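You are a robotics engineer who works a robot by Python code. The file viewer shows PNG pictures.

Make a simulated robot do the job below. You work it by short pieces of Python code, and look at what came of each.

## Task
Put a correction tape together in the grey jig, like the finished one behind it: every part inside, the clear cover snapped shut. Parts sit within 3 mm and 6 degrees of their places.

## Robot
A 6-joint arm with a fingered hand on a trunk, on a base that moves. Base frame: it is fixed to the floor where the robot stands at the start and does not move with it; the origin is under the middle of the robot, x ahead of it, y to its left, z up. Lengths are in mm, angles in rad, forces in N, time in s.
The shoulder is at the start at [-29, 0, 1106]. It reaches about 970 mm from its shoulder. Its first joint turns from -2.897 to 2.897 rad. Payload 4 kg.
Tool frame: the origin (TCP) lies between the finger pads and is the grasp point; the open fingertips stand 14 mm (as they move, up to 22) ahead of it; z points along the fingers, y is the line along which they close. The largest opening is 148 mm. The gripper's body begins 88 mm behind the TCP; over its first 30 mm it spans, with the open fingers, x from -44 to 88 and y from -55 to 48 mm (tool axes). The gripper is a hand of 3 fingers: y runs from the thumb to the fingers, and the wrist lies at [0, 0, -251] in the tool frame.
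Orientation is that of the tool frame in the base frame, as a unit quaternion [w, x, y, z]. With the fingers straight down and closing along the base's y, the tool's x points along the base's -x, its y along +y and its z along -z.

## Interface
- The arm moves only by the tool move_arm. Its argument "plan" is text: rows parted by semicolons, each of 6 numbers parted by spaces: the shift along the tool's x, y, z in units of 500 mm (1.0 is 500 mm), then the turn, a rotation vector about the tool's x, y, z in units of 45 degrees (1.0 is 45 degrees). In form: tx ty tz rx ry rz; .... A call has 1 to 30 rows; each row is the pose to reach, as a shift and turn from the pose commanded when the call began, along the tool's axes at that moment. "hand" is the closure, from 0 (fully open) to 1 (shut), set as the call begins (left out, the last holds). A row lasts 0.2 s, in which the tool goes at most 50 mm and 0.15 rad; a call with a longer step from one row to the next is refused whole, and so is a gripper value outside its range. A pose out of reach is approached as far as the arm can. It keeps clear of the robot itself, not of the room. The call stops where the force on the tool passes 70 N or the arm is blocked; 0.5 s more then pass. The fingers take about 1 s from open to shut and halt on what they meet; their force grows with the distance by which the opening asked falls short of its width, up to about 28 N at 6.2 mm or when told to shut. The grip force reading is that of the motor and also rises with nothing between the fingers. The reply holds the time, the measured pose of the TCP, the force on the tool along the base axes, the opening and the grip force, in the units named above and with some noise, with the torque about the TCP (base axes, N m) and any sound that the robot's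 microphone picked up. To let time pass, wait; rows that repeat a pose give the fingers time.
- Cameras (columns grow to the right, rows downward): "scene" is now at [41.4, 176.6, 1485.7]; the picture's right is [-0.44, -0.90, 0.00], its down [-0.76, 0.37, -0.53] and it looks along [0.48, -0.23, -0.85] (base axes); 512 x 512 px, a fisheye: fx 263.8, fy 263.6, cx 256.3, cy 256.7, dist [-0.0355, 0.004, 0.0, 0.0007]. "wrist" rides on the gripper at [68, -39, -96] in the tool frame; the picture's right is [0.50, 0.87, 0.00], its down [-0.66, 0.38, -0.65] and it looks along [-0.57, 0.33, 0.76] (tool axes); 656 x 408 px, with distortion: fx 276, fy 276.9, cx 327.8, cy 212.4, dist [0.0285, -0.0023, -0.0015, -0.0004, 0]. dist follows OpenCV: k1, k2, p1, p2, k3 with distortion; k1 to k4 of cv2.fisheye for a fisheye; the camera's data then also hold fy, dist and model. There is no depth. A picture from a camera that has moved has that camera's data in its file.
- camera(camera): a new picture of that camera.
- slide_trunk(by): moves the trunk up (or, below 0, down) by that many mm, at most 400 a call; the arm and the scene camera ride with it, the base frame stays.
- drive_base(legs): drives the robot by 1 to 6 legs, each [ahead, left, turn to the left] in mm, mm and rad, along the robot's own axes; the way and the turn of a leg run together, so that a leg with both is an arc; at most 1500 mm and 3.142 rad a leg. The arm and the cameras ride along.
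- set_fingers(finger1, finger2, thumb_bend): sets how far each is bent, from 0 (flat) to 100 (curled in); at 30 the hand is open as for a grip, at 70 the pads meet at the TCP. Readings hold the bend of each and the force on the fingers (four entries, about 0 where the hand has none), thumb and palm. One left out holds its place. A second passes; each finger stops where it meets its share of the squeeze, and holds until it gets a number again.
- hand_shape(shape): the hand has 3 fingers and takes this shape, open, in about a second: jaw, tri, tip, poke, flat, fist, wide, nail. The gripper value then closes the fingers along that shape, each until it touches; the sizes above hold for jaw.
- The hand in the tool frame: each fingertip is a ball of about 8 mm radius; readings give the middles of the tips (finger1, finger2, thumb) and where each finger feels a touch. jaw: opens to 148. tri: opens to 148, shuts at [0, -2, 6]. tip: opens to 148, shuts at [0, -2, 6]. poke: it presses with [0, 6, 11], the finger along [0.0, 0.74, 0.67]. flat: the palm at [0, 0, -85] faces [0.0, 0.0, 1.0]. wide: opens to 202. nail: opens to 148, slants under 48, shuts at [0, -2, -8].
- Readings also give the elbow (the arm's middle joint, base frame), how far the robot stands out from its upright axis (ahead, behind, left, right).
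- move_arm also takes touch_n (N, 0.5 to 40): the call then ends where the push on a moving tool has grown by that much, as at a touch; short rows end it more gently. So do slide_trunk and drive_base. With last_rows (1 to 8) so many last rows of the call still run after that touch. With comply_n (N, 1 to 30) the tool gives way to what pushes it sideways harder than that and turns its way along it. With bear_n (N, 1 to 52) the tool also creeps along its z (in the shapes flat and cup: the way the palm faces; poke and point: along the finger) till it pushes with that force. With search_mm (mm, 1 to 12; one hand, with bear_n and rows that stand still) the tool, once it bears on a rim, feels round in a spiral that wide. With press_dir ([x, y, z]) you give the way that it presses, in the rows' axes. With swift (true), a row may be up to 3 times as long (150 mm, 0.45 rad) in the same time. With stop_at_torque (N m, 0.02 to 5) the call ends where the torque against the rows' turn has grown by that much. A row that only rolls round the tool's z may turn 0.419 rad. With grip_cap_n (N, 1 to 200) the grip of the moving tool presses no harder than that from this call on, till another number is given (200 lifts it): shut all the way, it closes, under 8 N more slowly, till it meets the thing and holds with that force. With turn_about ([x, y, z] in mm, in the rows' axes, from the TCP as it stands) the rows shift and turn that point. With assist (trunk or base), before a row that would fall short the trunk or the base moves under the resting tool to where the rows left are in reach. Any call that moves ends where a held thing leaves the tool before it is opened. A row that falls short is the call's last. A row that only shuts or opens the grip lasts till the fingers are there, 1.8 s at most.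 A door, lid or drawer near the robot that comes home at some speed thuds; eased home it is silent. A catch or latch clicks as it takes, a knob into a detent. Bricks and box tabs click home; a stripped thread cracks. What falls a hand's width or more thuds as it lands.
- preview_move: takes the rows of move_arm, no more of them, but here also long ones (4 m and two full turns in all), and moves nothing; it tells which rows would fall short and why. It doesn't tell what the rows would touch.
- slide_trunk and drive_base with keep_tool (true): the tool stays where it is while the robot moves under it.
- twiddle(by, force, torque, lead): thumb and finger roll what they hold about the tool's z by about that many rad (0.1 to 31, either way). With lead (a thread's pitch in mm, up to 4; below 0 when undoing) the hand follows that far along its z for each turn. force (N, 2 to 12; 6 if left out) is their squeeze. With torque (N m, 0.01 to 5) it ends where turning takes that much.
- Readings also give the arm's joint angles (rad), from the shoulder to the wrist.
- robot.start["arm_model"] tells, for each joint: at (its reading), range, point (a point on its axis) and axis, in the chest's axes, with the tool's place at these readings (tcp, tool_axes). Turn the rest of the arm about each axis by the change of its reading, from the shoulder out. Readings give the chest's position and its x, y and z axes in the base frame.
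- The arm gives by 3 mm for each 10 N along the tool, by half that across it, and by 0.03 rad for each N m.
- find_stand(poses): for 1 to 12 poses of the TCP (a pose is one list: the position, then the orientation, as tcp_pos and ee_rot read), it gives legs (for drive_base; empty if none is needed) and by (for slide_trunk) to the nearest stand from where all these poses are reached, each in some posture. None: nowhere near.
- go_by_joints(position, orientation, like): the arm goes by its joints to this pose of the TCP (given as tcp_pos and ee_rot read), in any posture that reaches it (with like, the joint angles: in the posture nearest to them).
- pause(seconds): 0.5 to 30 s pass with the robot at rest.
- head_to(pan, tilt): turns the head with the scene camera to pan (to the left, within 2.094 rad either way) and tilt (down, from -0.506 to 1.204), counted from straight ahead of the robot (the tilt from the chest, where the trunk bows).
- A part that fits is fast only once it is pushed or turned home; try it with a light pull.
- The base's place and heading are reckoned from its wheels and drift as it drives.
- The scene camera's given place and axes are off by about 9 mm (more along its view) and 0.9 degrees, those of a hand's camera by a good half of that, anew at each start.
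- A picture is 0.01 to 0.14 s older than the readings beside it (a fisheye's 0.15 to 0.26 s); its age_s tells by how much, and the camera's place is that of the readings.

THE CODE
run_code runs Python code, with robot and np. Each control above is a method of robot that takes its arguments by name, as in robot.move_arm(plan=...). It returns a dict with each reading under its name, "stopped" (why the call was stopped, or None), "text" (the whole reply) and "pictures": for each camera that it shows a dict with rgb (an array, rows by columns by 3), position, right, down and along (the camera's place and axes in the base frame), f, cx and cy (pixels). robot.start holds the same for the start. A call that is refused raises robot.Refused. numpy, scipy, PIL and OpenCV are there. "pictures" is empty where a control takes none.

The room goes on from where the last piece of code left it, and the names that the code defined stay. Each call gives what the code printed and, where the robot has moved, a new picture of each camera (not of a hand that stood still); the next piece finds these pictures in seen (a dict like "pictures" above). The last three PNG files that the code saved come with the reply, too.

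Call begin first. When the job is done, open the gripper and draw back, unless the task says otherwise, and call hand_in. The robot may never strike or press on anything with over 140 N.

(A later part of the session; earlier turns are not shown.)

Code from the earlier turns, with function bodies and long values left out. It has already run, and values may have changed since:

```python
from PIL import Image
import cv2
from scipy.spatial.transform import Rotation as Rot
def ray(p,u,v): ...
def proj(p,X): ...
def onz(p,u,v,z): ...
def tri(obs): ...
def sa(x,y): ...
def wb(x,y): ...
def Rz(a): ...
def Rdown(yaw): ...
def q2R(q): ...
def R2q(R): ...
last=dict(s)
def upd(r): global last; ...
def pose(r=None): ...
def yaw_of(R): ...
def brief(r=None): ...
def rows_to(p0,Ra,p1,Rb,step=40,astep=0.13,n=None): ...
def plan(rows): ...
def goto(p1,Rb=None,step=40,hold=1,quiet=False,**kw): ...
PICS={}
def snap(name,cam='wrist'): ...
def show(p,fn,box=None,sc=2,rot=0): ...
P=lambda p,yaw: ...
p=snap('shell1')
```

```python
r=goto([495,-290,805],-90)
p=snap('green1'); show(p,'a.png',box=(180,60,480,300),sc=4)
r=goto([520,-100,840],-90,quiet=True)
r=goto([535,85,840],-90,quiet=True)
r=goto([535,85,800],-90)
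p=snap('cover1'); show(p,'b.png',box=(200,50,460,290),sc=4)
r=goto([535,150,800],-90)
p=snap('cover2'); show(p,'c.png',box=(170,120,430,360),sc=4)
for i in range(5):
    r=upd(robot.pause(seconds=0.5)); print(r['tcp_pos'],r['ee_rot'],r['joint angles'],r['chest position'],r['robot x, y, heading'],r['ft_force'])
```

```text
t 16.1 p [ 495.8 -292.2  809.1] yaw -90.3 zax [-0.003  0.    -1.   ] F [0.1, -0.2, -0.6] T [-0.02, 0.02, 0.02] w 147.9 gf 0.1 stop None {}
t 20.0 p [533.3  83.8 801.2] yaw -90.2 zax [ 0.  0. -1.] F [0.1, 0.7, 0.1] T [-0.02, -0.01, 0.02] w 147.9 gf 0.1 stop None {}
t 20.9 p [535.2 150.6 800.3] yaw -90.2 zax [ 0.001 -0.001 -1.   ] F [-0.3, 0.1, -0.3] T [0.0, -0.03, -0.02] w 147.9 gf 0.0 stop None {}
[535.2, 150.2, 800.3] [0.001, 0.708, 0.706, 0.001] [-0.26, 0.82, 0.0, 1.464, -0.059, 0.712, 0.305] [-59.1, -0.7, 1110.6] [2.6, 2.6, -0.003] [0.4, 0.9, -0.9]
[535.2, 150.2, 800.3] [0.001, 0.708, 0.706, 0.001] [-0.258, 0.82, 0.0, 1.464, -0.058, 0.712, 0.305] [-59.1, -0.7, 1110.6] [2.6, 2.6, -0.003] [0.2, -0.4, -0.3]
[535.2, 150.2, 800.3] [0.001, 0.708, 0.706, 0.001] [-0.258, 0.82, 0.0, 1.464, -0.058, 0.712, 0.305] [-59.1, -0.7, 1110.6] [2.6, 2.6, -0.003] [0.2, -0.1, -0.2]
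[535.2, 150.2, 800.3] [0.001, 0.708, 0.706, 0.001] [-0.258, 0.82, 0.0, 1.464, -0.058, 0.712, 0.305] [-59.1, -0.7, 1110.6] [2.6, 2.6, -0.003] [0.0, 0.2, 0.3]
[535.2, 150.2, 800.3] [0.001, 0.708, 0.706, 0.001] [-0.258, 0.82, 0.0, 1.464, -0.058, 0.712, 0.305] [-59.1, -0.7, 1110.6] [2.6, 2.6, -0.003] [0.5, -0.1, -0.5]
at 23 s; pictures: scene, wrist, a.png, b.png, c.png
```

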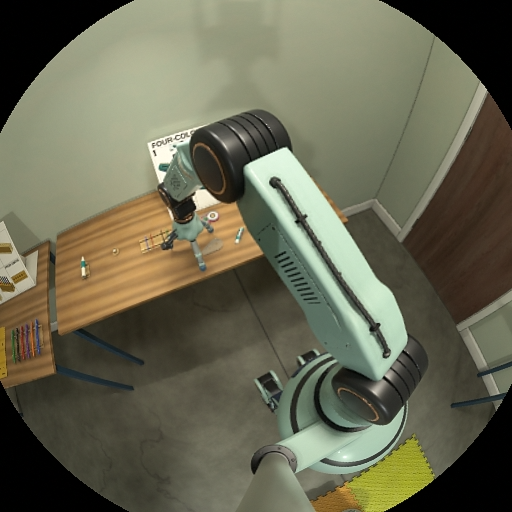

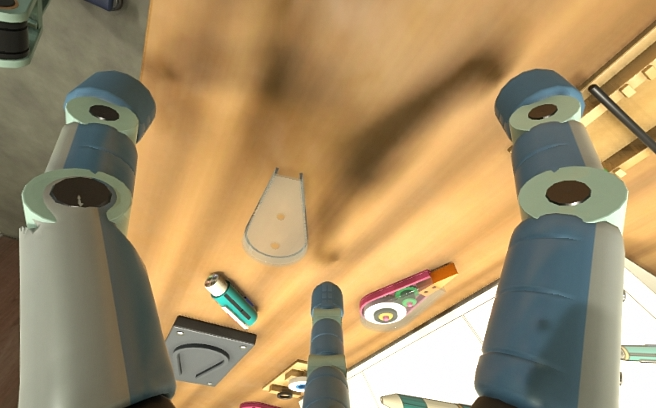

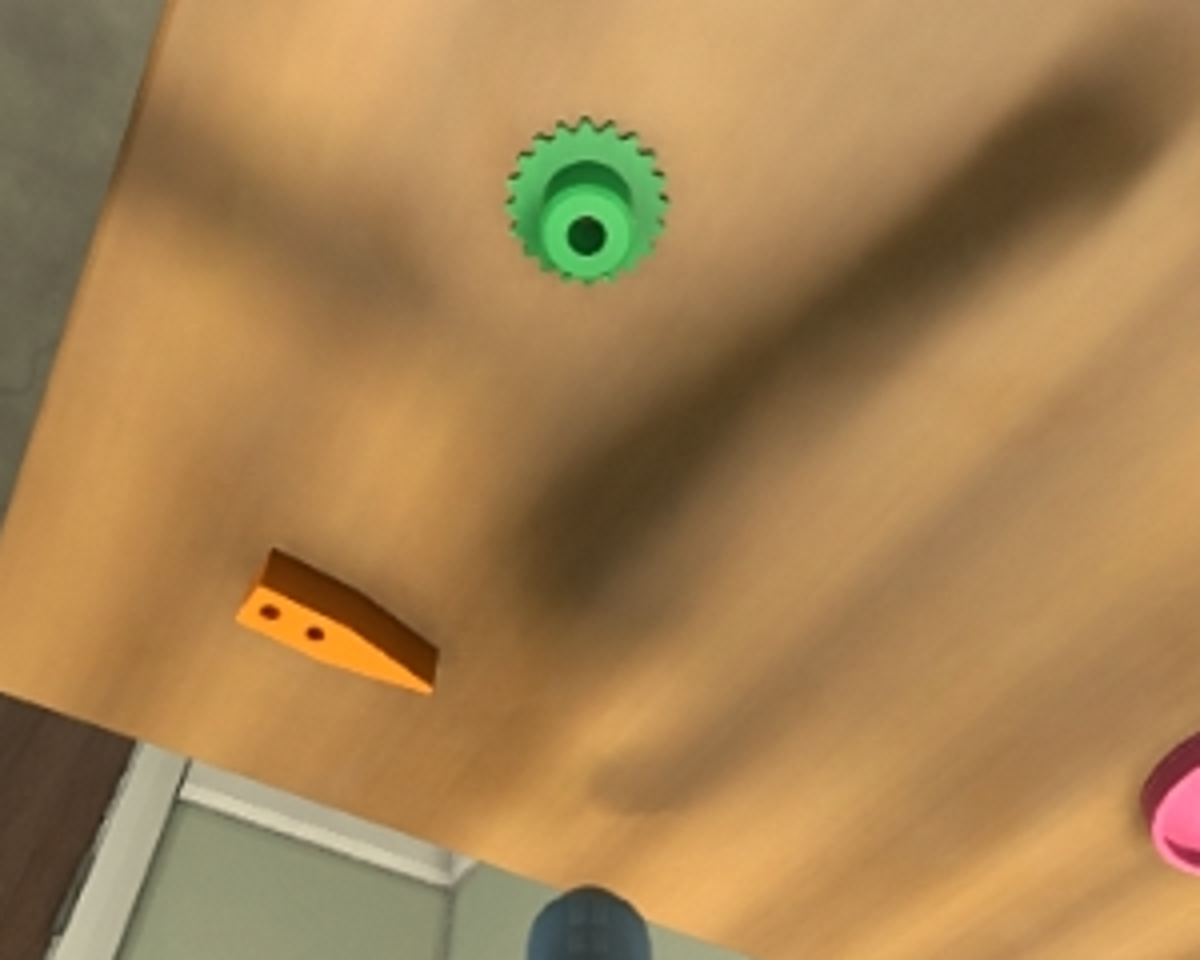

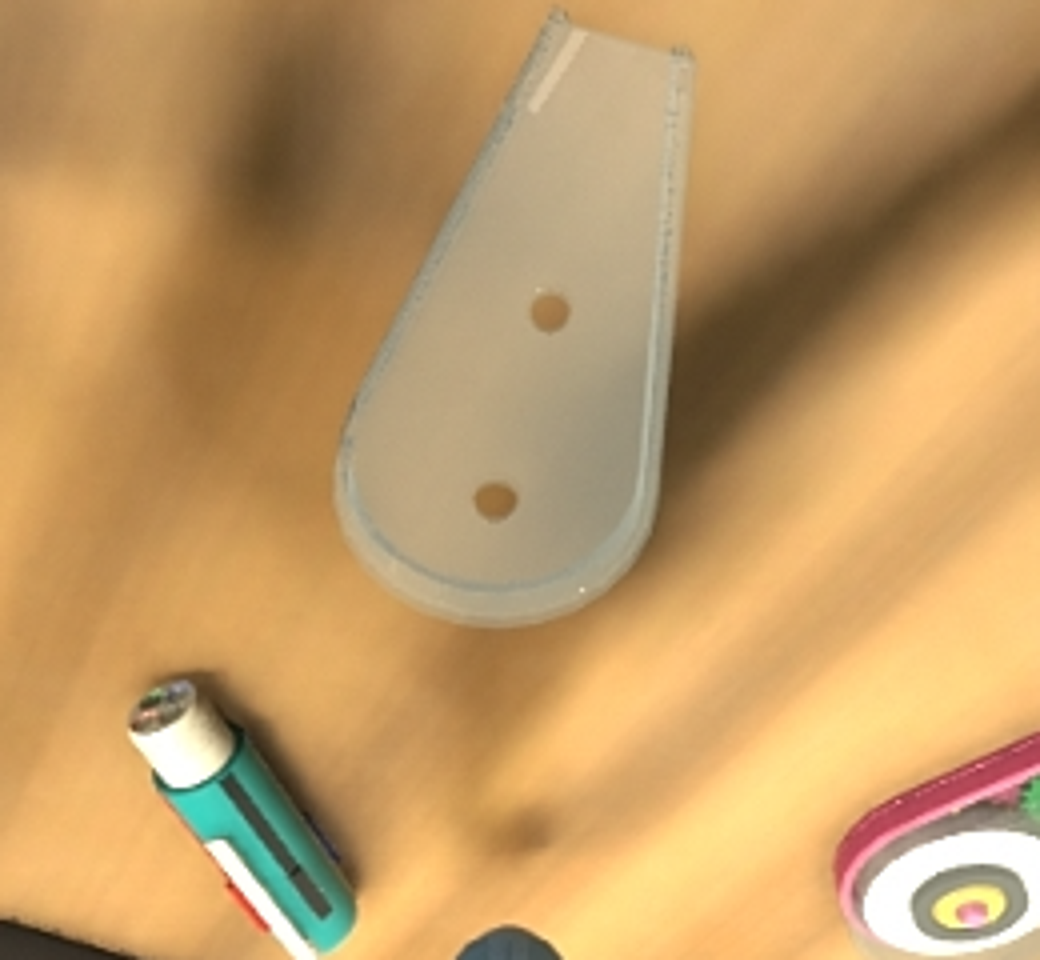

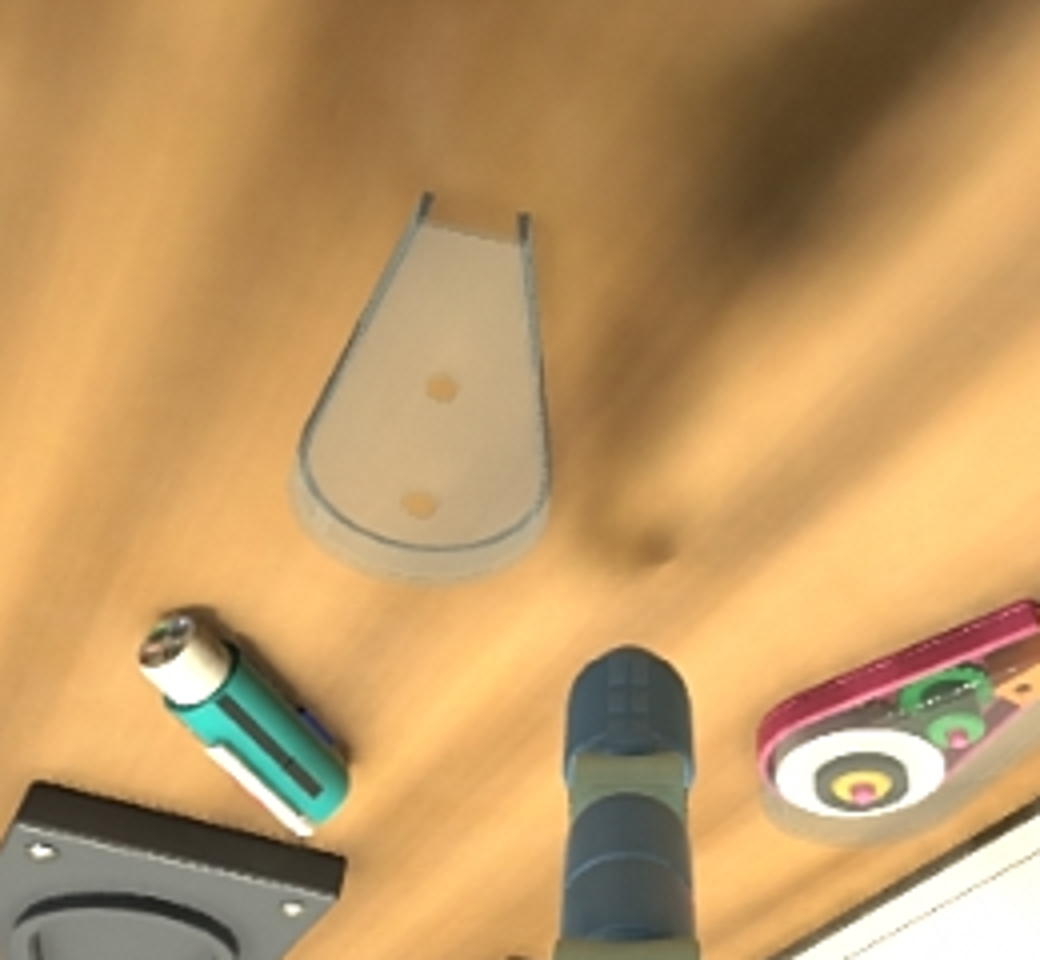

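```python
goto([535,100,850],-90,quiet=True)
goto([540,-135,850],-90,quiet=True)
CAL=[]
def calshot(p,R):
    goto(p,R,hold=2); n='cal%d'%len(CAL); snap(n); CAL.append(n)
def tilt(R,ax,deg): return Rot.from_rotvec(np.array(ax,float)*np.radians(deg)).as_matrix()@R
for yaw,z in [(-90,850),(-90,810),(-135,815),(-180,810),(-225,815),(-270,810),(-270,860),(-180,860),(-45,815),(0,810),(35,815),(0,860)]:
    calshot([540,-135,z],Rdown(yaw))
ims=[cv2.resize(PICS[n]['rgb'],(492,306)) for n in CAL]
Image.fromarray(np.vstack([np.hstack(ims[i*3:i*3+3]) for i in range(4)])).save('a.png')
```

```text
t 26.7 p [ 539.7 -135.7  850.3] yaw -90.2 zax [-0.003 -0.003 -1.   ] F [0.1, -0.4, -0.2] T [0.04, 0.02, 0.0] w 147.9 gf 0.0 stop None {}
t 27.6 p [ 540.  -134.   810.7] yaw -89.7 zax [ 0.004  0.007 -1.   ] F [0.9, 0.1, 0.2] T [-0.03, 0.01, -0.02] w 147.9 gf 0.0 stop None {}
t 29.5 p [ 541.7 -134.6  814.8] yaw -135.2 zax [ 0.002 -0.004 -1.   ] F [0.0, 0.6, -0.6] T [-0.03, 0.01, -0.02] w 147.9 gf 0.1 stop None {}
t 31.4 p [ 539.  -136.8  809.6] yaw -179.9 zax [-0.006 -0.002 -1.   ] F [0.2, -0.4, -0.3] T [0.0, 0.0, 0.01] w 147.9 gf 0.2 stop None {}
t 33.3 p [ 541.7 -134.   813.9] yaw 134.8 zax [ 0.003  0.003 -1.   ] F [-0.7, -0.2, 0.1] T [0.02, 0.01, -0.02] w 147.9 gf 0.0 stop None {}
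t 35.2 p [ 538.9 -134.6  810.7] yaw 90.2 zax [ 0.003  0.003 -1.   ] F [0.1, 0.9, -0.1] T [0.0, 0.01, 0.0] w 147.9 gf 0.1 stop None {}
t 36.4 p [ 538.  -135.   861.2] yaw 89.7 zax [ 0.001 -0.004 -1.   ] F [-0.5, -0.5, -1.0] T [-0.01, -0.04, 0.01] w 147.9 gf 0.0 stop None {}
t 39.4 p [ 542.6 -134.8  859.8] yaw -179.5 zax [-0.002 -0.    -1.   ] F [0.2, 0.3, -0.7] T [-0.01, 0.0, 0.02] w 147.9 gf 0.1 stop None {}
t 43.7 p [ 539.  -136.5  813.8] yaw -45.3 zax [-0.002  0.001 -1.   ] F [0.5, 0.1, 0.2] T [-0.06, 0.0, -0.02] w 147.9 gf 0.0 stop None {}
t 45.6 p [ 540.3 -133.8  810.3] yaw 0.2 zax [-0.002  0.002 -1.   ] F [0.2, 0.0, -0.3] T [0.0, -0.01, -0.02] w 147.9 gf 0.1 stop None {}
t 47.1 p [ 539.5 -134.5  814.8] yaw 34.7 zax [ 0.004  0.001 -1.   ] F [-0.1, 0.6, -0.6] T [-0.04, 0.01, 0.01] w 147.9 gf 0.1 stop None {}
t 48.6 p [ 540.7 -136.   859.4] yaw -0.1 zax [ 0.004 -0.    -1.   ] F [-0.1, 1.0, 0.3] T [0.0, -0.02, 0.03] w 147.9 gf 0.1 stop None {}
at 49 s; pictures: scene, wrist, a.png
```

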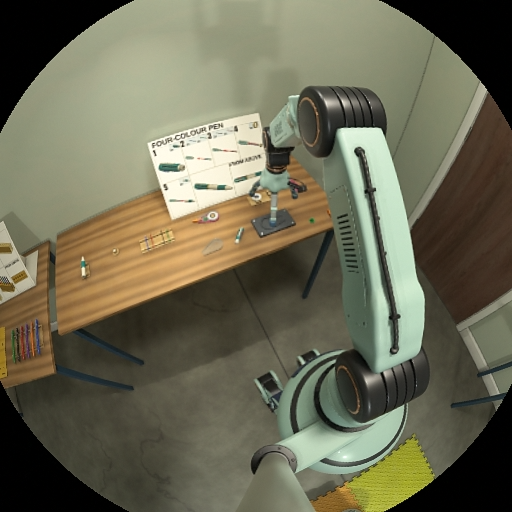

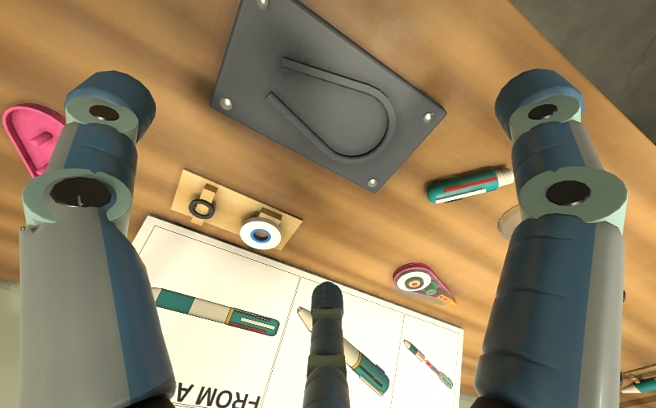

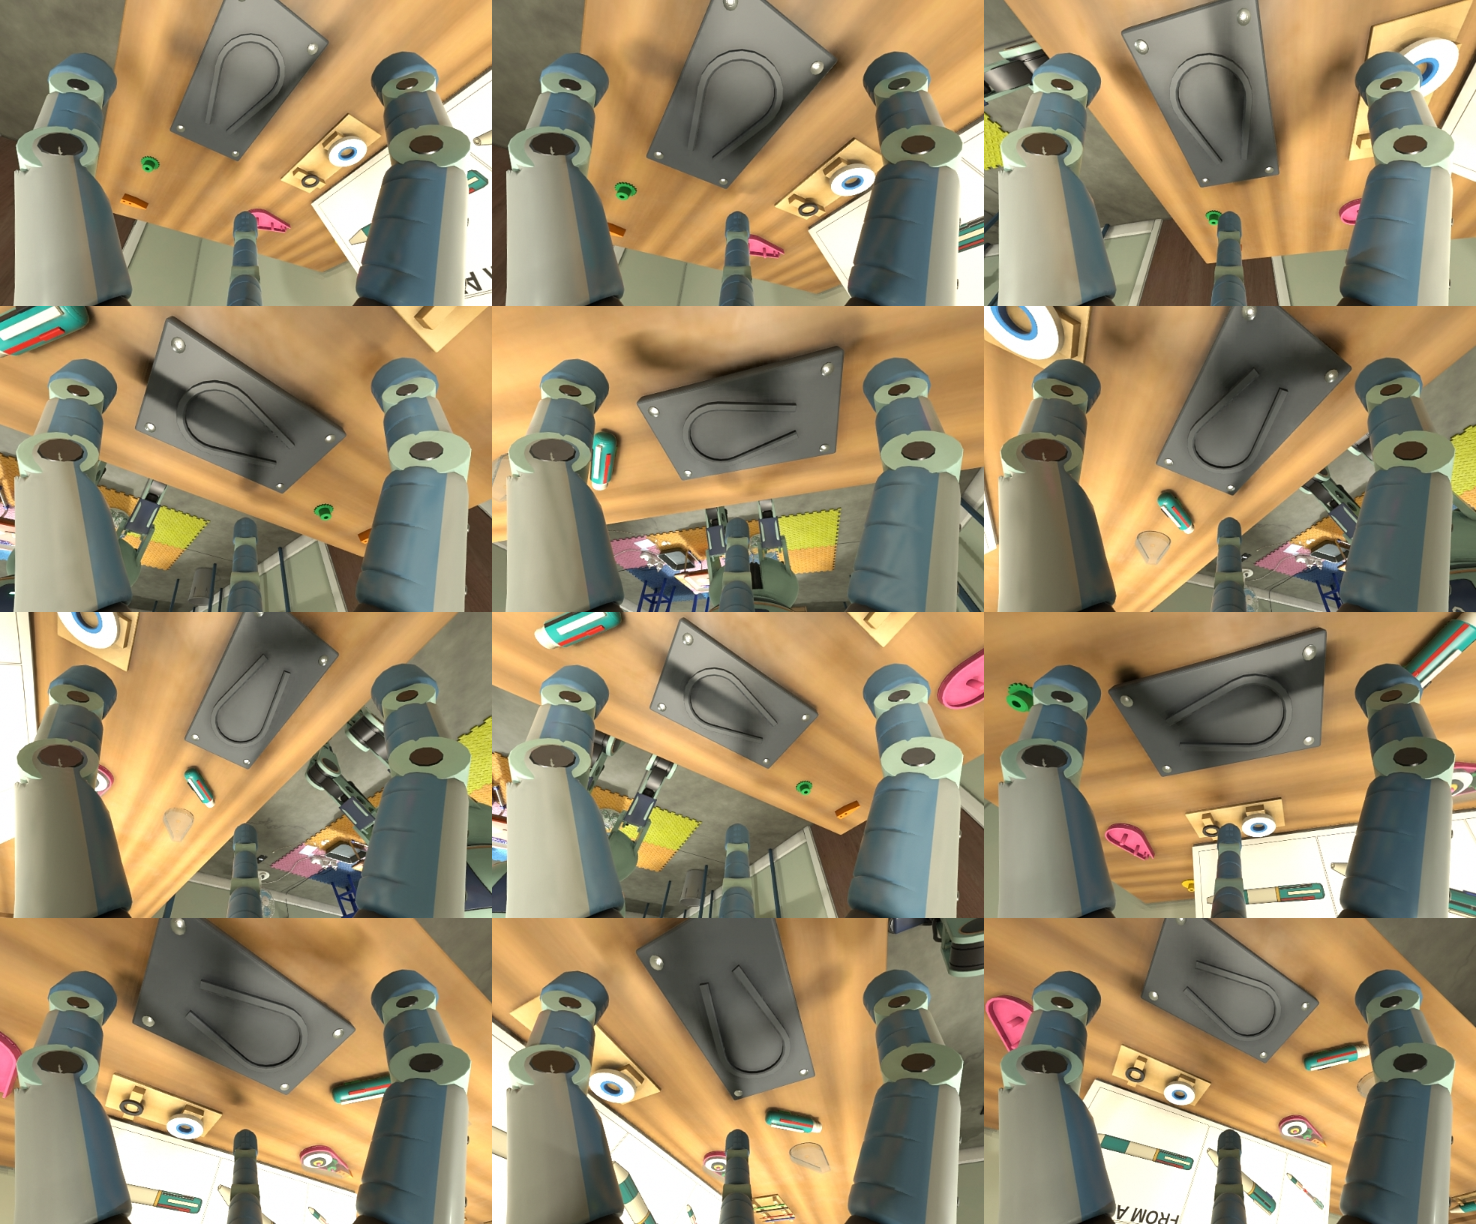

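```python
calshot([540,-135,850],tilt(Rdown(-90),[1,0,0],22))
calshot([540,-135,840],tilt(Rdown(-90),[1,0,0],-20))
calshot([540,-135,840],tilt(Rdown(-90),[0,1,0],-22))
calshot([540,-135,850],tilt(Rdown(-90),[0,1,0],12))
calshot([540,-60,820],Rdown(-90))
SC0=np.array([[574.5,-75.7,768],[511,-75.5,768],[571.7,-197.9,768],[508.5,-196.2,768]])
def crop_tiles(items,h=20,sc=4,cols=12):
    T=[]
    for p,(u,v),mk in items:
        M=np.array([[sc,0,(h-u)*sc],[0,sc,(h-v)*sc]],float)
        t=cv2.warpAffine(p['rgb'],M,(2*h*sc,2*h*sc),flags=cv2.INTER_CUBIC)
        for (a,b) in mk:
            cv2.drawMarker(t,(int(round((a-u+h)*sc)),int(round((b-v+h)*sc))),(255,0,0),cv2.MARKER_CROSS,7,1)
        T.append(t)
    while len(T)%cols: T.append(np.zeros_like(T[0]))
    return np.vstack([np.hstack(T[i:i+cols]) for i in range(0,len(T),cols)])
items=[]
for n in CAL:
    for uv in proj(PICS[n],SC0): items.append((PICS[n],uv,[uv]))
Image.fromarray(crop_tiles(items,h=20,sc=3)).save('a.png')
```

```text
t 51.7 p [ 539.9 -136.2  850.5] yaw -89.8 zax [-0.005  0.374 -0.928] F [-0.9, -0.9, -0.6] T [-0.02, -0.03, -0.01] w 147.9 gf 0.0 stop None {}
t 53.5 p [ 540.8 -132.7  840.2] yaw -89.8 zax [-0.001 -0.347 -0.938] F [0.7, 0.4, -0.5] T [-0.01, -0.01, -0.01] w 147.9 gf 0.0 stop None {}
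t 55.1 p [ 539.5 -135.7  839.5] yaw -90.2 zax [ 0.374  0.001 -0.928] F [-0.5, -0.1, -0.1] T [0.01, 0.03, 0.0] w 147.9 gf 0.1 stop None {}
t 56.8 p [ 540.3 -135.6  850.6] yaw -90.2 zax [-0.201 -0.004 -0.98 ] F [-0.5, 0.0, -0.5] T [0.01, -0.02, -0.02] w 147.9 gf 0.0 stop None {}
t 58.0 p [540.  -60.5 819.8] yaw -89.7 zax [-0.006  0.006 -1.   ] F [-0.2, -0.1, 0.0] T [-0.01, 0.0, 0.0] w 147.9 gf 0.2 stop None {}
at 58 s; pictures: scene, wrist, a.png
```

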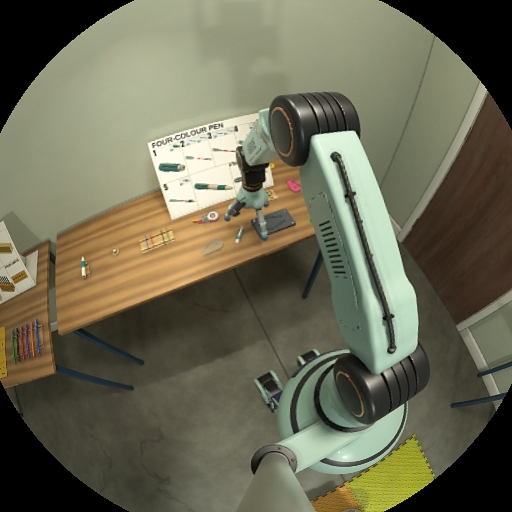

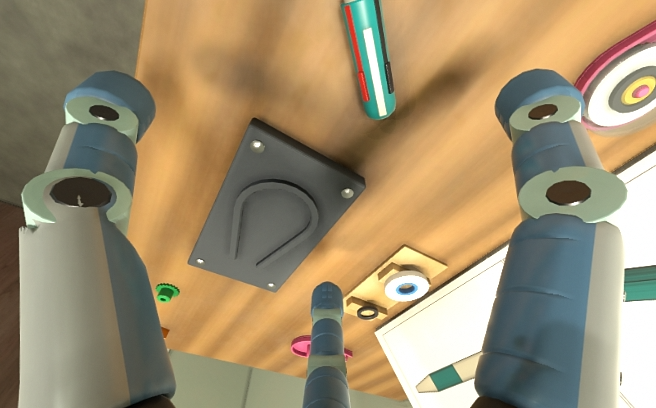

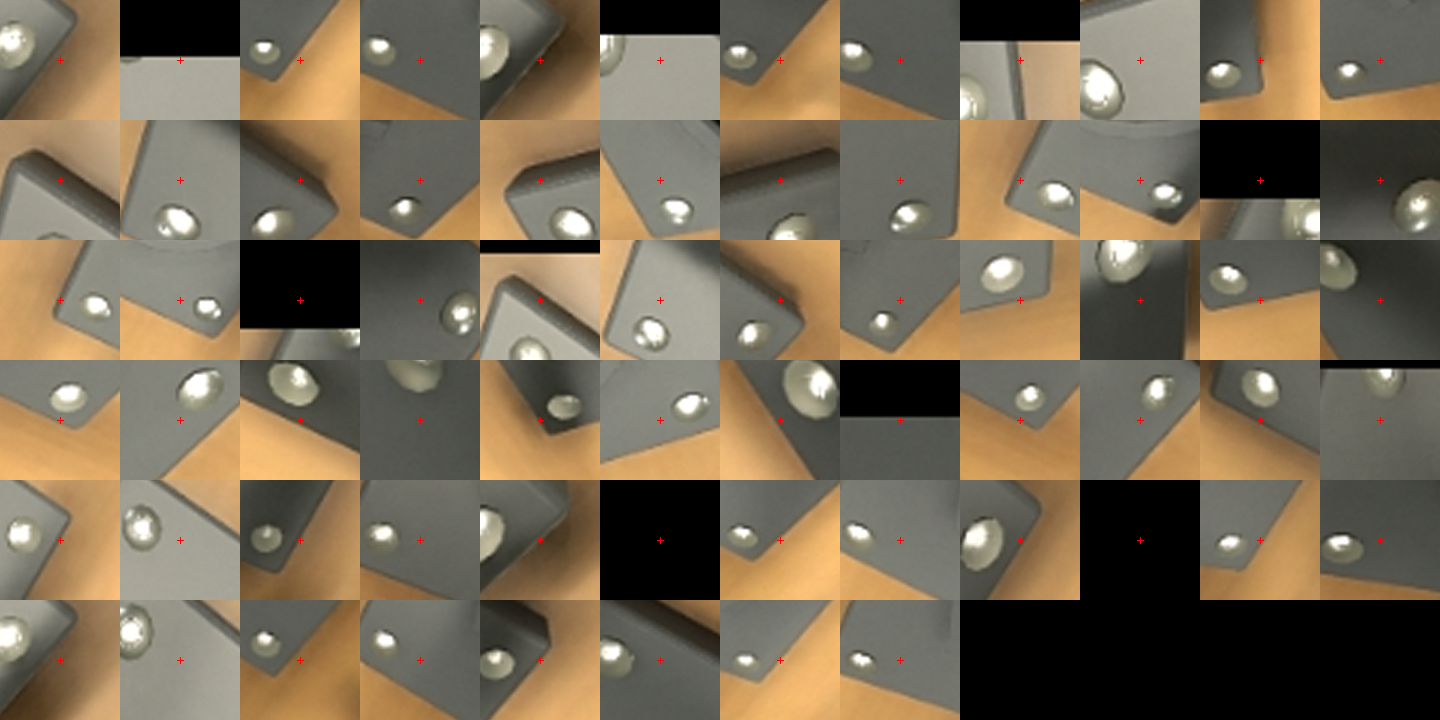

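```python
from scipy import ndimage as ndi
from scipy.optimize import least_squares, minimize
def camR(p): return np.array([p['right'],p['down'],p['along']],float).T
def orth(R):
    U,_,V=np.linalg.svd(R); return U@V
def corr(p,d):
    q=dict(p); R=orth(camR(p)); R2=R@Rot.from_rotvec(d[3:6]).as_matrix()
    q['position']=np.array(p['position'])+R@d[:3]; q['right'],q['down'],q['along']=R2.T; return q
SC1=SC0+np.array([-8,3,0.])
obs=[]
for n in CAL:
    p=PICS[n]; g=ndi.gaussian_filter(p['rgb'].min(2).astype(float),1.5)
    for j,(u,v) in enumerate(proj(p,SC1)):
        if not(10<u<645 and 8<v<398): continue
        x0,y0=max(0,int(u)-14),max(0,int(v)-14)
        w=g[y0:int(v)+15,x0:int(u)+15]; k=np.unravel_index(w.argmax(),w.shape)
        if w.max()>170 and y0+k[0]>5: obs.append((n,j,x0+k[1],y0+k[0]))
def res(x,obs):
    X=x[6:].reshape(-1,3); out=[]
    for n,j,u,v in obs: out+=list(proj(corr(PICS[n],x[:6]),X[j])[0]-[u,v])
    return np.array(out)
f=least_squares(res,np.r_[np.zeros(6),SC1.ravel()],args=(obs,),loss='soft_l1',x_scale=np.r_[1,1,1,.005,.005,.005,np.ones(12)])
print(len(obs),f.x[:6],f.x[6:].reshape(-1,3),np.median(np.abs(f.fun)))
def samp(img,uv): return ndi.map_coordinates(img,[uv[:,1],uv[:,0]],order=1,mode='nearest')
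def circ(c,r,n=48):
    a=np.linspace(0,2*np.pi,n,endpoint=False); return np.array(c)+np.c_[r*np.cos(a),r*np.sin(a),0*a]
for rep in range(2):
    X=f.x[6:].reshape(-1,3); obs2=[]; items=[]
    for n in CAL:
        p=corr(PICS[n],f.x[:6]); g=ndi.gaussian_filter(p['rgb'][...,:2].mean(2).astype(float),0.6)
        for j in range(4):
            c=proj(p,X[j])[0]
            if not(12<c[0]<645 and 12<c[1]<398): continue
            best=None
            for r_ in (3.0,3.25,3.5):
                e=proj(p,circ(X[j],r_)); nr=(e-c)/np.linalg.norm(e-c,axis=1)[:,None]
                for du in np.arange(-3,3.01,.25):
                    for dv in np.arange(-3,3.01,.25):
                        ee=e+[du,dv]; dd=np.abs(samp(g,ee-.7*nr)-samp(g,ee+.7*nr)); sc=np.sqrt(dd).sum()
                        if best is None or sc>best[0]: best=(sc,du,dv,r_)
            obs2.append((n,j,c[0]+best[1],c[1]+best[2])); items.append((p,c,[c+best[1:3]]))
    f=least_squares(res,f.x,args=(obs2,),loss='soft_l1',f_scale=.5,x_scale=np.r_[1,1,1,.005,.005,.005,np.ones(12)])
    print(len(obs2),f.x[:6],f.x[6:].reshape(-1,3),np.median(np.abs(f.fun)),np.std(f.fun))
Image.fromarray(crop_tiles(items,h=15,sc=4)).save('a.png')
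e=f.fun.reshape(-1,2)
for n in CAL: print(n,[tuple(np.round(e[i],1)) for i,o in enumerate(obs2) if o[0]==n])
```

```text
55 [ 1.02590592  1.92402875  0.46827248  0.00263141 -0.00209657  0.00332281] [[ 565.19466562  -79.52714661  771.46878909]
 [ 504.25646793  -78.02006321  771.35760953]
 [ 561.69466279 -197.95000029  772.07746929]
 [ 500.5516097  -196.60334222  771.9132337 ]] 0.6673718879480219
59 [-0.17716442 -0.08294099 -0.37463692 -0.00789005  0.00412383  0.00654187] [[ 565.85112353  -79.35334705  772.36273086]
 [ 504.18086957  -77.94195414  771.88566996]
 [ 562.70903328 -198.99500829  772.2691335 ]
 [ 500.82792369 -196.4941517   772.51953713]] 0.5646426469597827 1.0139652408702258
59 [-0.33618066 -0.16861609 -0.5135487  -0.00867083  0.00470393  0.00758476] [[ 565.90553292  -79.52830586  772.62845135]
 [ 504.27379958  -77.91612977  771.95307996]
 [ 562.62532823 -199.05253952  772.29581466]
 [ 500.72871109 -196.4196952   772.71571256]] 0.5846866697866062 1.0398566262296642
cal0 [(np.float64(-0.1), np.float64(2.2)), (np.float64(0.2), np.float64(0.7)), (np.float64(0.1), np.float64(1.5))]
cal1 [(np.float64(0.7), np.float64(0.3)), (np.float64(0.7), np.float64(-0.1)), (np.float64(-0.1), np.float64(0.8))]
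cal2 [(np.float64(-1.5), np.float64(-0.6)), (np.float64(-1.0), np.float64(1.6)), (np.float64(-0.3), np.float64(1.4)), (np.float64(-0.6), np.float64(1.3))]
cal3 [(np.float64(0.7), np.float64(-0.3)), (np.float64(-1.2), np.float64(0.3)), (np.float64(-0.6), np.float64(0.0)), (np.float64(-0.6), np.float64(-0.2))]
cal4 [(np.float64(-0.0), np.float64(0.4)), (np.float64(0.3), np.float64(-1.3)), (np.float64(-0.7), np.float64(1.1)), (np.float64(0.4), np.float64(-1.1))]
cal5 [(np.float64(0.8), np.float64(-0.2)), (np.float64(-0.0), np.float64(-1.8)), (np.float64(0.1), np.float64(0.6))]
cal6 [(np.float64(-2.5), np.float64(0.5)), (np.float64(-2.3), np.float64(-0.8)), (np.float64(-3.0), np.float64(-0.5))]
cal7 [(np.float64(2.2), np.float64(-0.3)), (np.float64(-0.0), np.float64(-0.1)), (np.float64(1.4), np.float64(0.0)), (np.float64(0.6), np.float64(0.3))]
cal8 [(np.float64(0.3), np.float64(-0.3)), (np.float64(1.0), np.float64(-0.7)), (np.float64(1.2), np.float64(-0.3)), (np.float64(2.7), np.float64(-0.4))]
cal9 [(np.float64(0.6), np.float64(1.1)), (np.float64(1.4), np.float64(0.1)), (np.float64(0.5), np.float64(-0.0))]
cal10 [(np.float64(0.2), np.float64(0.0)), (np.float64(-0.4), np.float64(0.2)), (np.float64(-0.6), np.float64(-0.5))]
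cal11 [(np.float64(-0.9), np.float64(0.0)), (np.float64(-0.6), np.float64(-1.2)), (np.float64(-1.6), np.float64(-1.3))]
cal12 [(np.float64(1.3), np.float64(-1.5)), (np.float64(0.6), np.float64(0.0)), (np.float64(0.2), np.float64(-1.8)), (np.float64(-0.5), np.float64(-1.5))]
cal13 [(np.float64(-0.6), np.float64(0.2)), (np.float64(0.1), np.float64(0.2)), (np.float64(0.1), np.float64(0.1))]
cal14 [(np.float64(-0.7), np.float64(-1.2)), (np.float64(-0.3), np.float64(0.5)), (np.float64(-1.5), np.float64(-1.1))]
cal15 [(np.float64(-0.7), np.float64(2.6)), (np.float64(0.8), np.float64(1.3)), (np.float64(0.7), np.float64(2.9)), (np.float64(-0.1), np.float64(2.5))]
cal16 [(np.float64(-0.0), np.float64(-0.9)), (np.float64(-0.3), np.float64(0.1)), (np.float64(1.0), np.float64(-0.3)), (np.float64(1.0), np.float64(0.1))]
at 58 s; pictures: a.png
```

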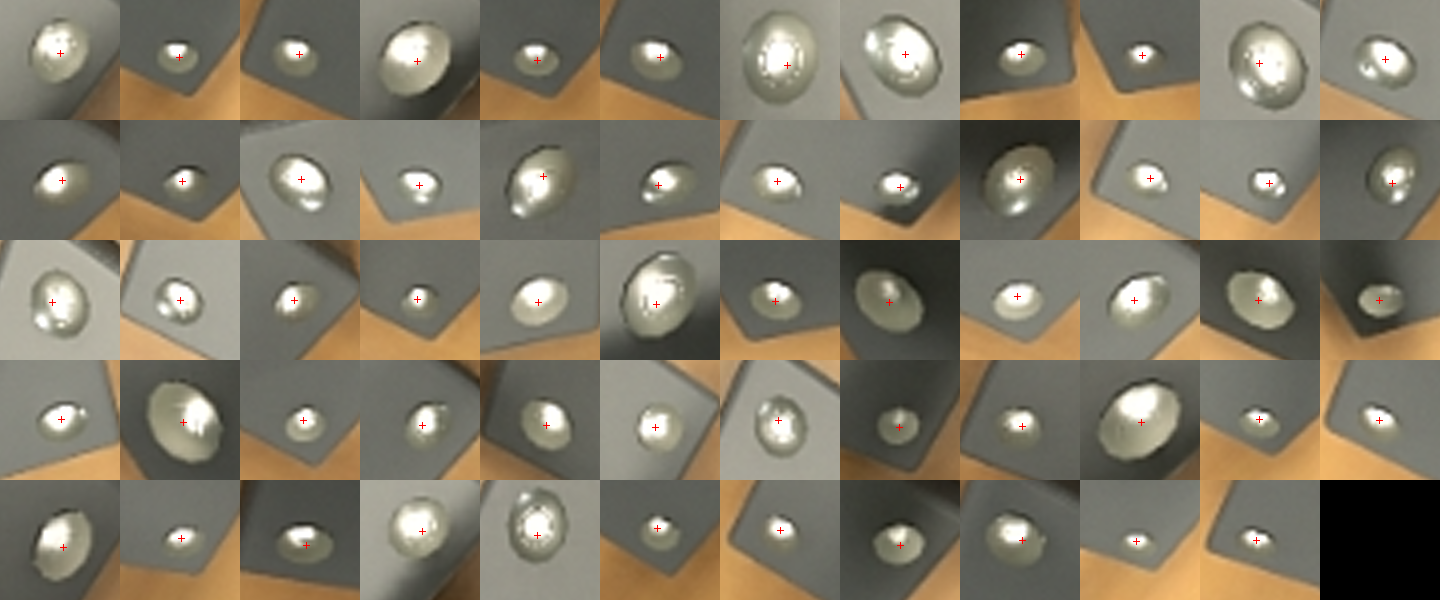

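```python
np.set_printoptions(precision=3,suppress=True,linewidth=160)
def fit_screws(p,X,rs=(3.6,3.8,4.0,4.2),rng=4):
    g=ndi.gaussian_filter(np.log(p['rgb'][...,:2].mean(2).astype(float)+10),0.5); out=[]
    D=np.array([(a,b) for a in np.arange(-rng,rng+.01,.2) for b in np.arange(-rng,rng+.01,.2)])
    for j in range(len(X)):
        c=proj(p,X[j])[0]
        if not(14<c[0]<642 and 14<c[1]<394): continue
        best=None
        for r_ in rs:
            e=proj(p,circ(X[j],r_)); nr=(e-c)/np.linalg.norm(e-c,axis=1)[:,None]
            ee=(e[None]+D[:,None]); 
            a=samp(g,(ee-.7*nr).reshape(-1,2)).reshape(len(D),-1); b=samp(g,(ee+.7*nr).reshape(-1,2)).reshape(len(D),-1)
            sc=np.sqrt(np.abs(a-b)).sum(1); k=sc.argmax()
            if best is None or sc[k]>best[0]: best=(sc[k],D[k],r_,e+D[k])
        out.append((j,c+best[1],best[2],best[3]))
    return out
for rep in range(2):
    X=f.x[6:].reshape(-1,3); obs2=[]; items=[]; rr=[]
    for n in CAL:
        p=corr(PICS[n],f.x[:6])
        for j,c,r_,e in fit_screws(p,X):
            obs2.append((n,j,*c)); items.append((p,c,list(e[::8]))); rr.append(r_)
    f=least_squares(res,f.x,args=(obs2,),loss='soft_l1',f_scale=.5,x_scale=np.r_[1,1,1,.005,.005,.005,np.ones(12)])
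    print(len(obs2),f.x[:6],f.x[6:].reshape(-1,3),np.median(np.abs(f.fun)),np.std(f.fun),np.mean(rr))
Image.fromarray(crop_tiles(items,h=15,sc=4)).save('a.png')
e=f.fun.reshape(-1,2)
for n in CAL: print(n,np.round([e[i] for i,o in enumerate(obs2) if o[0]==n],1).tolist())
```

```text
59 [ 0.315  0.673 -0.321 -0.004  0.002  0.003] [[ 565.504  -79.511  773.197]
 [ 503.696  -78.047  772.944]
 [ 562.545 -198.681  773.019]
 [ 500.758 -196.993  773.103]] 0.4647930411966996 0.9475038239228242 3.7355932203389837
59 [ 0.385  0.684 -0.37  -0.004  0.001  0.003] [[ 565.507  -79.487  773.226]
 [ 503.704  -78.008  772.921]
 [ 562.558 -198.719  772.974]
 [ 500.766 -196.997  773.107]] 0.43625591829358257 0.9239722751122157 3.715254237288135
cal0 [[0.0, 2.6], [0.6, 1.0], [1.0, 1.2]]
cal1 [[1.0, 0.2], [0.8, 0.4], [0.4, 0.4]]
cal2 [[-0.3, 0.2], [-1.4, 0.6], [-0.6, 1.0], [-0.6, 1.4]]
cal3 [[-2.3, -0.6], [-2.0, -0.3], [-0.8, -0.2], [-0.6, -0.0]]
cal4 [[1.0, -0.3], [0.8, -0.4], [-0.2, 0.1], [-0.4, -0.6]]
cal5 [[0.8, -0.8], [0.8, -1.0], [1.5, -0.2]]
cal6 [[-1.6, 0.3], [-1.6, -0.2], [-1.2, 0.0]]
cal7 [[0.4, 0.0], [-0.0, -0.2], [0.8, 0.4], [1.0, 0.4]]
cal8 [[0.4, 0.0], [0.2, 0.2], [1.2, -0.2], [1.8, -0.3]]
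cal9 [[1.0, 0.2], [0.6, 0.2], [0.6, -0.0]]
cal10 [[0.4, 0.6], [-0.0, 0.4], [-0.2, -0.2]]
cal11 [[-0.8, -0.8], [-1.4, -1.0], [-0.6, -1.0]]
cal12 [[0.0, -1.2], [-0.4, -2.2], [0.4, -1.4], [-0.2, -1.6]]
cal13 [[-0.4, 0.2], [0.0, -0.2], [-0.4, 0.0]]
cal14 [[-0.6, -0.8], [-0.8, 0.2], [-1.1, -0.6]]
cal15 [[0.4, 2.4], [0.0, 3.4], [0.0, 1.8], [-0.4, 2.2]]
cal16 [[-0.2, -0.4], [0.2, -0.0], [0.6, -0.0], [0.5, 0.2]]
at 58 s; pictures: a.png
```

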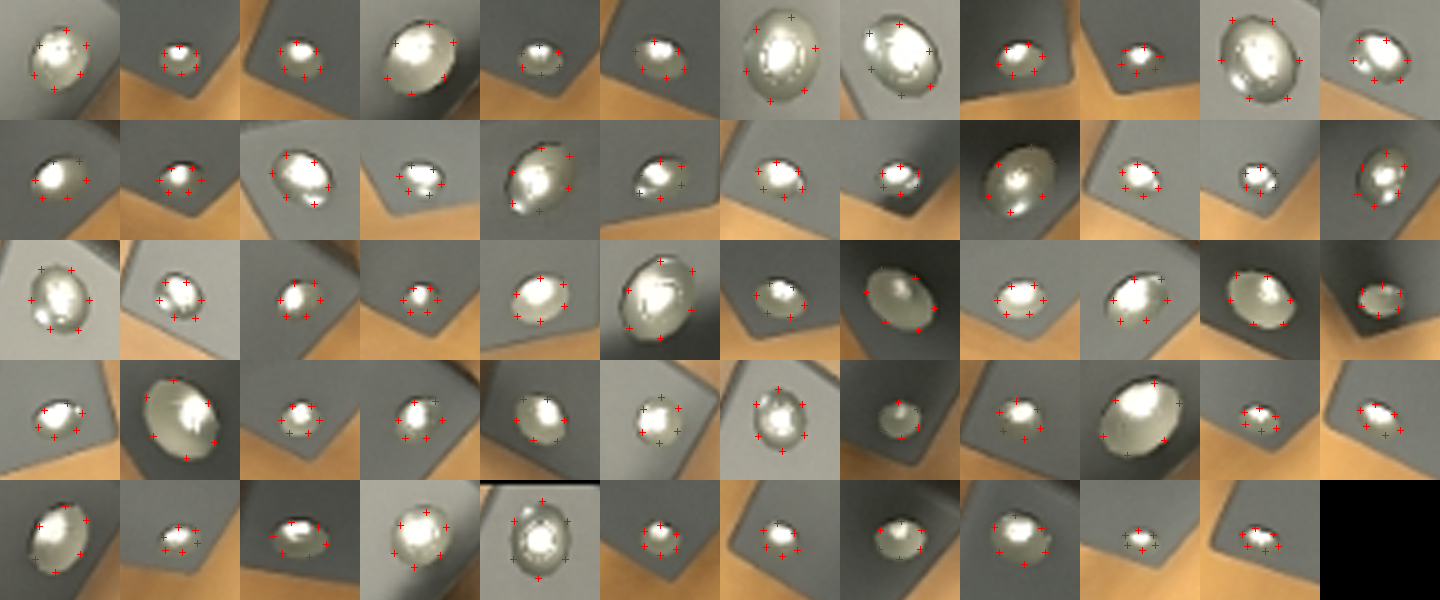

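```python
DC=f.x[:6].copy(); SCR=f.x[6:].reshape(-1,3).copy()
def jig_shift(p):
    q=corr(p,DC); o=fit_screws(q,SCR,rs=(3.7,))
    return np.mean([onz(q,*c,SCR[j][2])-SCR[j] for j,c,_,_ in o],0)[:2], len(o)
goto([540,-100,820],-90)
for i in range(3):
    p=snap('t'); print(last['time_s'],last['tcp_pos'],p['position'],p['along'],p['age_s'],jig_shift(p)); upd(robot.pause(seconds=0.5))
for d in [(5,0,0),(-5,0,0),(-5,0,0),(5,0,0),(0,5,0),(0,-5,0),(0,-5,0),(0,5,0),(1,0,0),(1,0,0),(1,0,0),(-1,0,0),(-1,0,0),(-1,0,0)]:
    dt=Rdown(-90).T@np.array(d,float)/500
    upd(robot.move_arm(plan=plan([np.r_[dt,0,0,0]]*2))); t0=last['tcp_pos']
    p=snap('t'); print(d,t0,last['tcp_pos'],p['position'],p['along'],jig_shift(p))
```

```text
t 58.7 p [539.7 -98.3 819.3] yaw -90.2 zax [ 0.003  0.003 -1.   ] F [-0.2, 1.0, 0.1] T [-0.06, 0.01, 0.01] w 147.9 gf 0.1 stop None {}
58.7 [539.7, -98.3, 819.3] [500.2 -32.4 915.9] [ 0.326 -0.564 -0.759] 0.035 (array([-0.247, -0.044]), 4)
59.2 [539.6, -98.7, 819.2] [500.1 -32.7 915.8] [ 0.327 -0.564 -0.758] 0.043 (array([-0.259,  0.066]), 4)
59.7 [539.6, -98.8, 819.2] [500.1 -32.7 915.8] [ 0.326 -0.565 -0.758] 0.05 (array([-0.379,  0.083]), 4)
(5, 0, 0) [543.9, -100.2, 819.4] [543.9, -100.2, 819.4] [504.9 -34.1 916.2] [ 0.326 -0.566 -0.757] (array([ 0.084, -2.272]), 4)
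(-5, 0, 0) [538.8, -98.2, 820.1] [538.8, -98.2, 820.1] [499.1 -31.7 916.8] [ 0.331 -0.564 -0.757] (array([-0.512,  1.142]), 4)
(-5, 0, 0) [534.4, -100.0, 820.4] [534.4, -100.0, 820.4] [495.  -32.3 915.8] [ 0.328 -0.565 -0.757] (array([-0.205,  0.161]), 4)
(5, 0, 0) [538.9, -99.9, 820.7] [538.9, -99.9, 820.7] [500.2 -33.3 915.9] [ 0.329 -0.564 -0.757] (array([ 0.194, -0.058]), 4)
(0, 5, 0) [540.3, -94.9, 820.5] [540.3, -94.9, 820.5] [500.3 -28.1 915.5] [ 0.328 -0.565 -0.757] (array([-0.322, -0.018]), 4)
(0, -5, 0) [538.8, -99.5, 819.9] [538.8, -99.5, 819.9] [500.3 -32.5 916.2] [ 0.327 -0.565 -0.757] (array([0.015, 0.188]), 4)
(0, -5, 0) [539.4, -104.4, 820.5] [539.4, -104.4, 820.5] [500.6 -36.1 915.7] [ 0.328 -0.566 -0.757] (array([0.138, 0.682]), 4)
(0, 5, 0) [538.9, -99.3, 819.6] [538.9, -99.3, 819.6] [499.9 -32.2 916.4] [ 0.327 -0.565 -0.758] (array([-0.825, -0.456]), 4)
(1, 0, 0) [539.8, -98.1, 821.5] [539.8, -98.1, 821.5] [500.6 -31.7 916.4] [ 0.327 -0.566 -0.757] (array([-0.686, -0.362]), 4)
(1, 0, 0) [540.9, -99.7, 820.8] [540.9, -99.7, 820.8] [501.4 -31.4 915.2] [ 0.328 -0.565 -0.757] (array([-0.296,  1.003]), 4)
(1, 0, 0) [540.9, -99.3, 821.4] [540.9, -99.3, 821.4] [502.1 -32.  916.7] [ 0.326 -0.565 -0.758] (array([-0.904,  0.443]), 4)
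(-1, 0, 0) [540.8, -99.1, 819.5] [540.8, -99.1, 819.5] [501.4 -32.  916.6] [ 0.328 -0.565 -0.757] (array([-0.13 , -0.459]), 4)
(-1, 0, 0) [540.5, -100.8, 819.9] [540.5, -100.8, 819.9] [500.9 -32.2 915.9] [ 0.329 -0.565 -0.757] (array([0.403, 0.03 ]), 4)
(-1, 0, 0) [538.9, -98.4, 820.5] [538.9, -98.4, 820.5] [500.7 -31.5 916.5] [ 0.327 -0.565 -0.757] (array([ 0.952, -0.069]), 4)
at 68 s; pictures: scene, wrist
```

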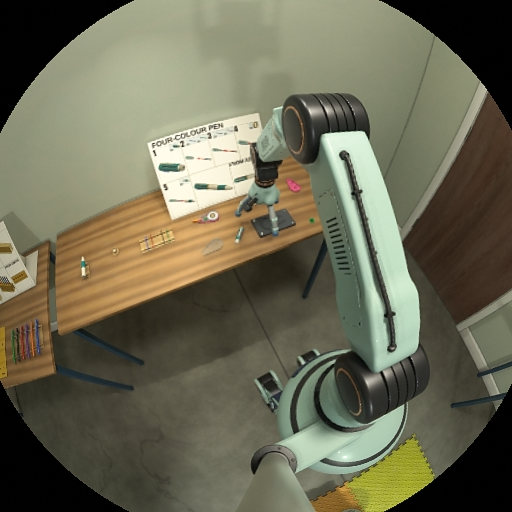

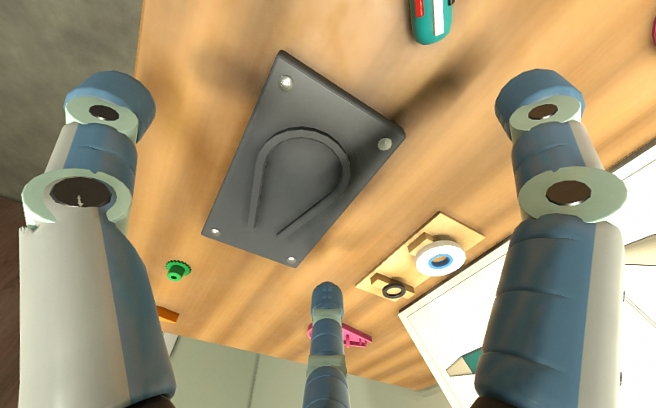

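```python
p0=snap('t0'); q0=corr(p0,DC)
def true_shift(p):
    q=dict(q0); q['rgb']=p['rgb']
    return q
g0=cv2.cvtColor(p0['rgb'],cv2.COLOR_RGB2GRAY)
pts=np.array([c for j,c,_,_ in fit_screws(q0,SCR,rs=(3.7,))]+[[440,258],[178,270],[393,290]],np.float32)
X0=np.array([onz(q0,*u,773) for u in pts])
def track(p):
    g=cv2.cvtColor(p['rgb'],cv2.COLOR_RGB2GRAY)
    n,st,er=cv2.calcOpticalFlowPyrLK(g0,g,pts[:,None],None,winSize=(21,21),maxLevel=3); n=n[:,0]
    def r_(t): return (proj(q0,X0-t)-n).ravel()
    o=least_squares(r_,np.zeros(3)); return np.round(o.x,2), round(float(np.std(o.fun)),2)
cum=np.zeros(3)
for d in [(0,0,0),(5,0,0),(-5,0,0),(0,5,0),(0,-5,0),(.5,0,0),(.5,0,0),(.5,0,0),(-.5,0,0),(-.5,0,0),(-.5,0,0),(0,.5,0),(0,.5,0),(0,-.5,0),(0,-.5,0),(0,0,-5),(0,0,5),(0,0,0)]:
    dt=Rdown(-90).T@np.array(d,float)/500; cum+=d
    upd(robot.move_arm(plan=plan([np.r_[dt,0,0,0]]*2)))
    p=snap('t'); print(cum,track(p),last['tcp_pos'],last['joint angles'])
```

```text
[0. 0. 0.] (array([-0.08,  0.1 , -0.02]), 0.04) [538.8, -98.3, 820.5] [0.173, 0.764, 0.0, 1.508, 0.044, 0.721, -0.202]
[5. 0. 0.] (array([ 4.33,  0.12, -0.01]), 0.13) [543.3, -99.7, 821.0] [0.173, 0.773, 0.0, 1.487, 0.042, 0.733, -0.199]
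[0. 0. 0.] (array([-0.02,  0.16,  0.04]), 0.06) [538.8, -98.7, 821.5] [0.173, 0.764, 0.0, 1.51, 0.044, 0.719, -0.202]
[0. 5. 0.] (array([-0.48,  4.79,  0.13]), 0.12) [537.7, -94.3, 819.4] [0.166, 0.761, 0.0, 1.515, 0.04, 0.717, -0.192]
[0. 0. 0.] (array([-0.35, -0.85, -0.01]), 0.06) [539.1, -100.2, 820.7] [0.175, 0.764, 0.0, 1.51, 0.044, 0.721, -0.204]
[0.5 0.  0. ] (array([-0.36, -0.83,  0.04]), 0.06) [539.1, -100.1, 820.7] [0.175, 0.764, 0.0, 1.51, 0.044, 0.719, -0.204]
[1. 0. 0.] (array([ 0.8 , -0.29,  0.02]), 0.07) [540.2, -100.1, 819.6] [0.175, 0.766, 0.0, 1.504, 0.044, 0.724, -0.202]
[1.5 0.  0. ] (array([ 1.55, -0.8 , -0.08]), 0.13) [541.9, -100.2, 819.8] [0.175, 0.768, 0.0, 1.499, 0.044, 0.726, -0.202]
[1. 0. 0.] (array([ 0.88, -0.52, -0.01]), 0.08) [539.2, -98.5, 821.2] [0.175, 0.766, 0.0, 1.504, 0.044, 0.723, -0.202]
[0.5 0.  0. ] (array([ 0.78, -0.42,  0.03]), 0.07) [539.2, -98.5, 821.2] [0.175, 0.766, 0.0, 1.504, 0.044, 0.723, -0.202]
[0. 0. 0.] (array([-0.23, -0.57,  0.15]), 0.07) [539.4, -99.7, 820.9] [0.175, 0.764, 0.0, 1.51, 0.044, 0.719, -0.202]
[0.  0.5 0. ] (array([-0.25, -0.39,  0.05]), 0.06) [539.4, -99.6, 820.8] [0.175, 0.764, 0.0, 1.51, 0.044, 0.721, -0.202]
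[0. 1. 0.] (array([0.23, 0.51, 0.07]), 0.08) [537.7, -98.0, 821.3] [0.173, 0.764, 0.0, 1.508, 0.044, 0.721, -0.201]
[0.  0.5 0. ] (array([ 0.19,  0.46, -0.05]), 0.06) [537.7, -98.0, 821.3] [0.173, 0.764, 0.0, 1.508, 0.044, 0.721, -0.201]
[0. 0. 0.] (array([ 0.48, -0.29,  0.05]), 0.08) [539.3, -98.1, 821.1] [0.175, 0.766, 0.0, 1.506, 0.044, 0.723, -0.202]
[ 0.  0. -5.] (array([ 0.43, -0.26, -4.87]), 0.15) [540.2, -99.0, 815.6] [0.175, 0.775, 0.0, 1.504, 0.044, 0.714, -0.202]
[0. 0. 0.] (array([ 0.42, -0.18,  0.6 ]), 0.09) [539.4, -99.7, 820.9] [0.175, 0.764, 0.0, 1.506, 0.044, 0.723, -0.202]
[0. 0. 0.] (array([ 0.56, -0.15,  0.61]), 0.08) [539.5, -99.7, 820.8] [0.175, 0.764, 0.0, 1.506, 0.044, 0.723, -0.202]
at 78 s; pictures: scene, wrist
```

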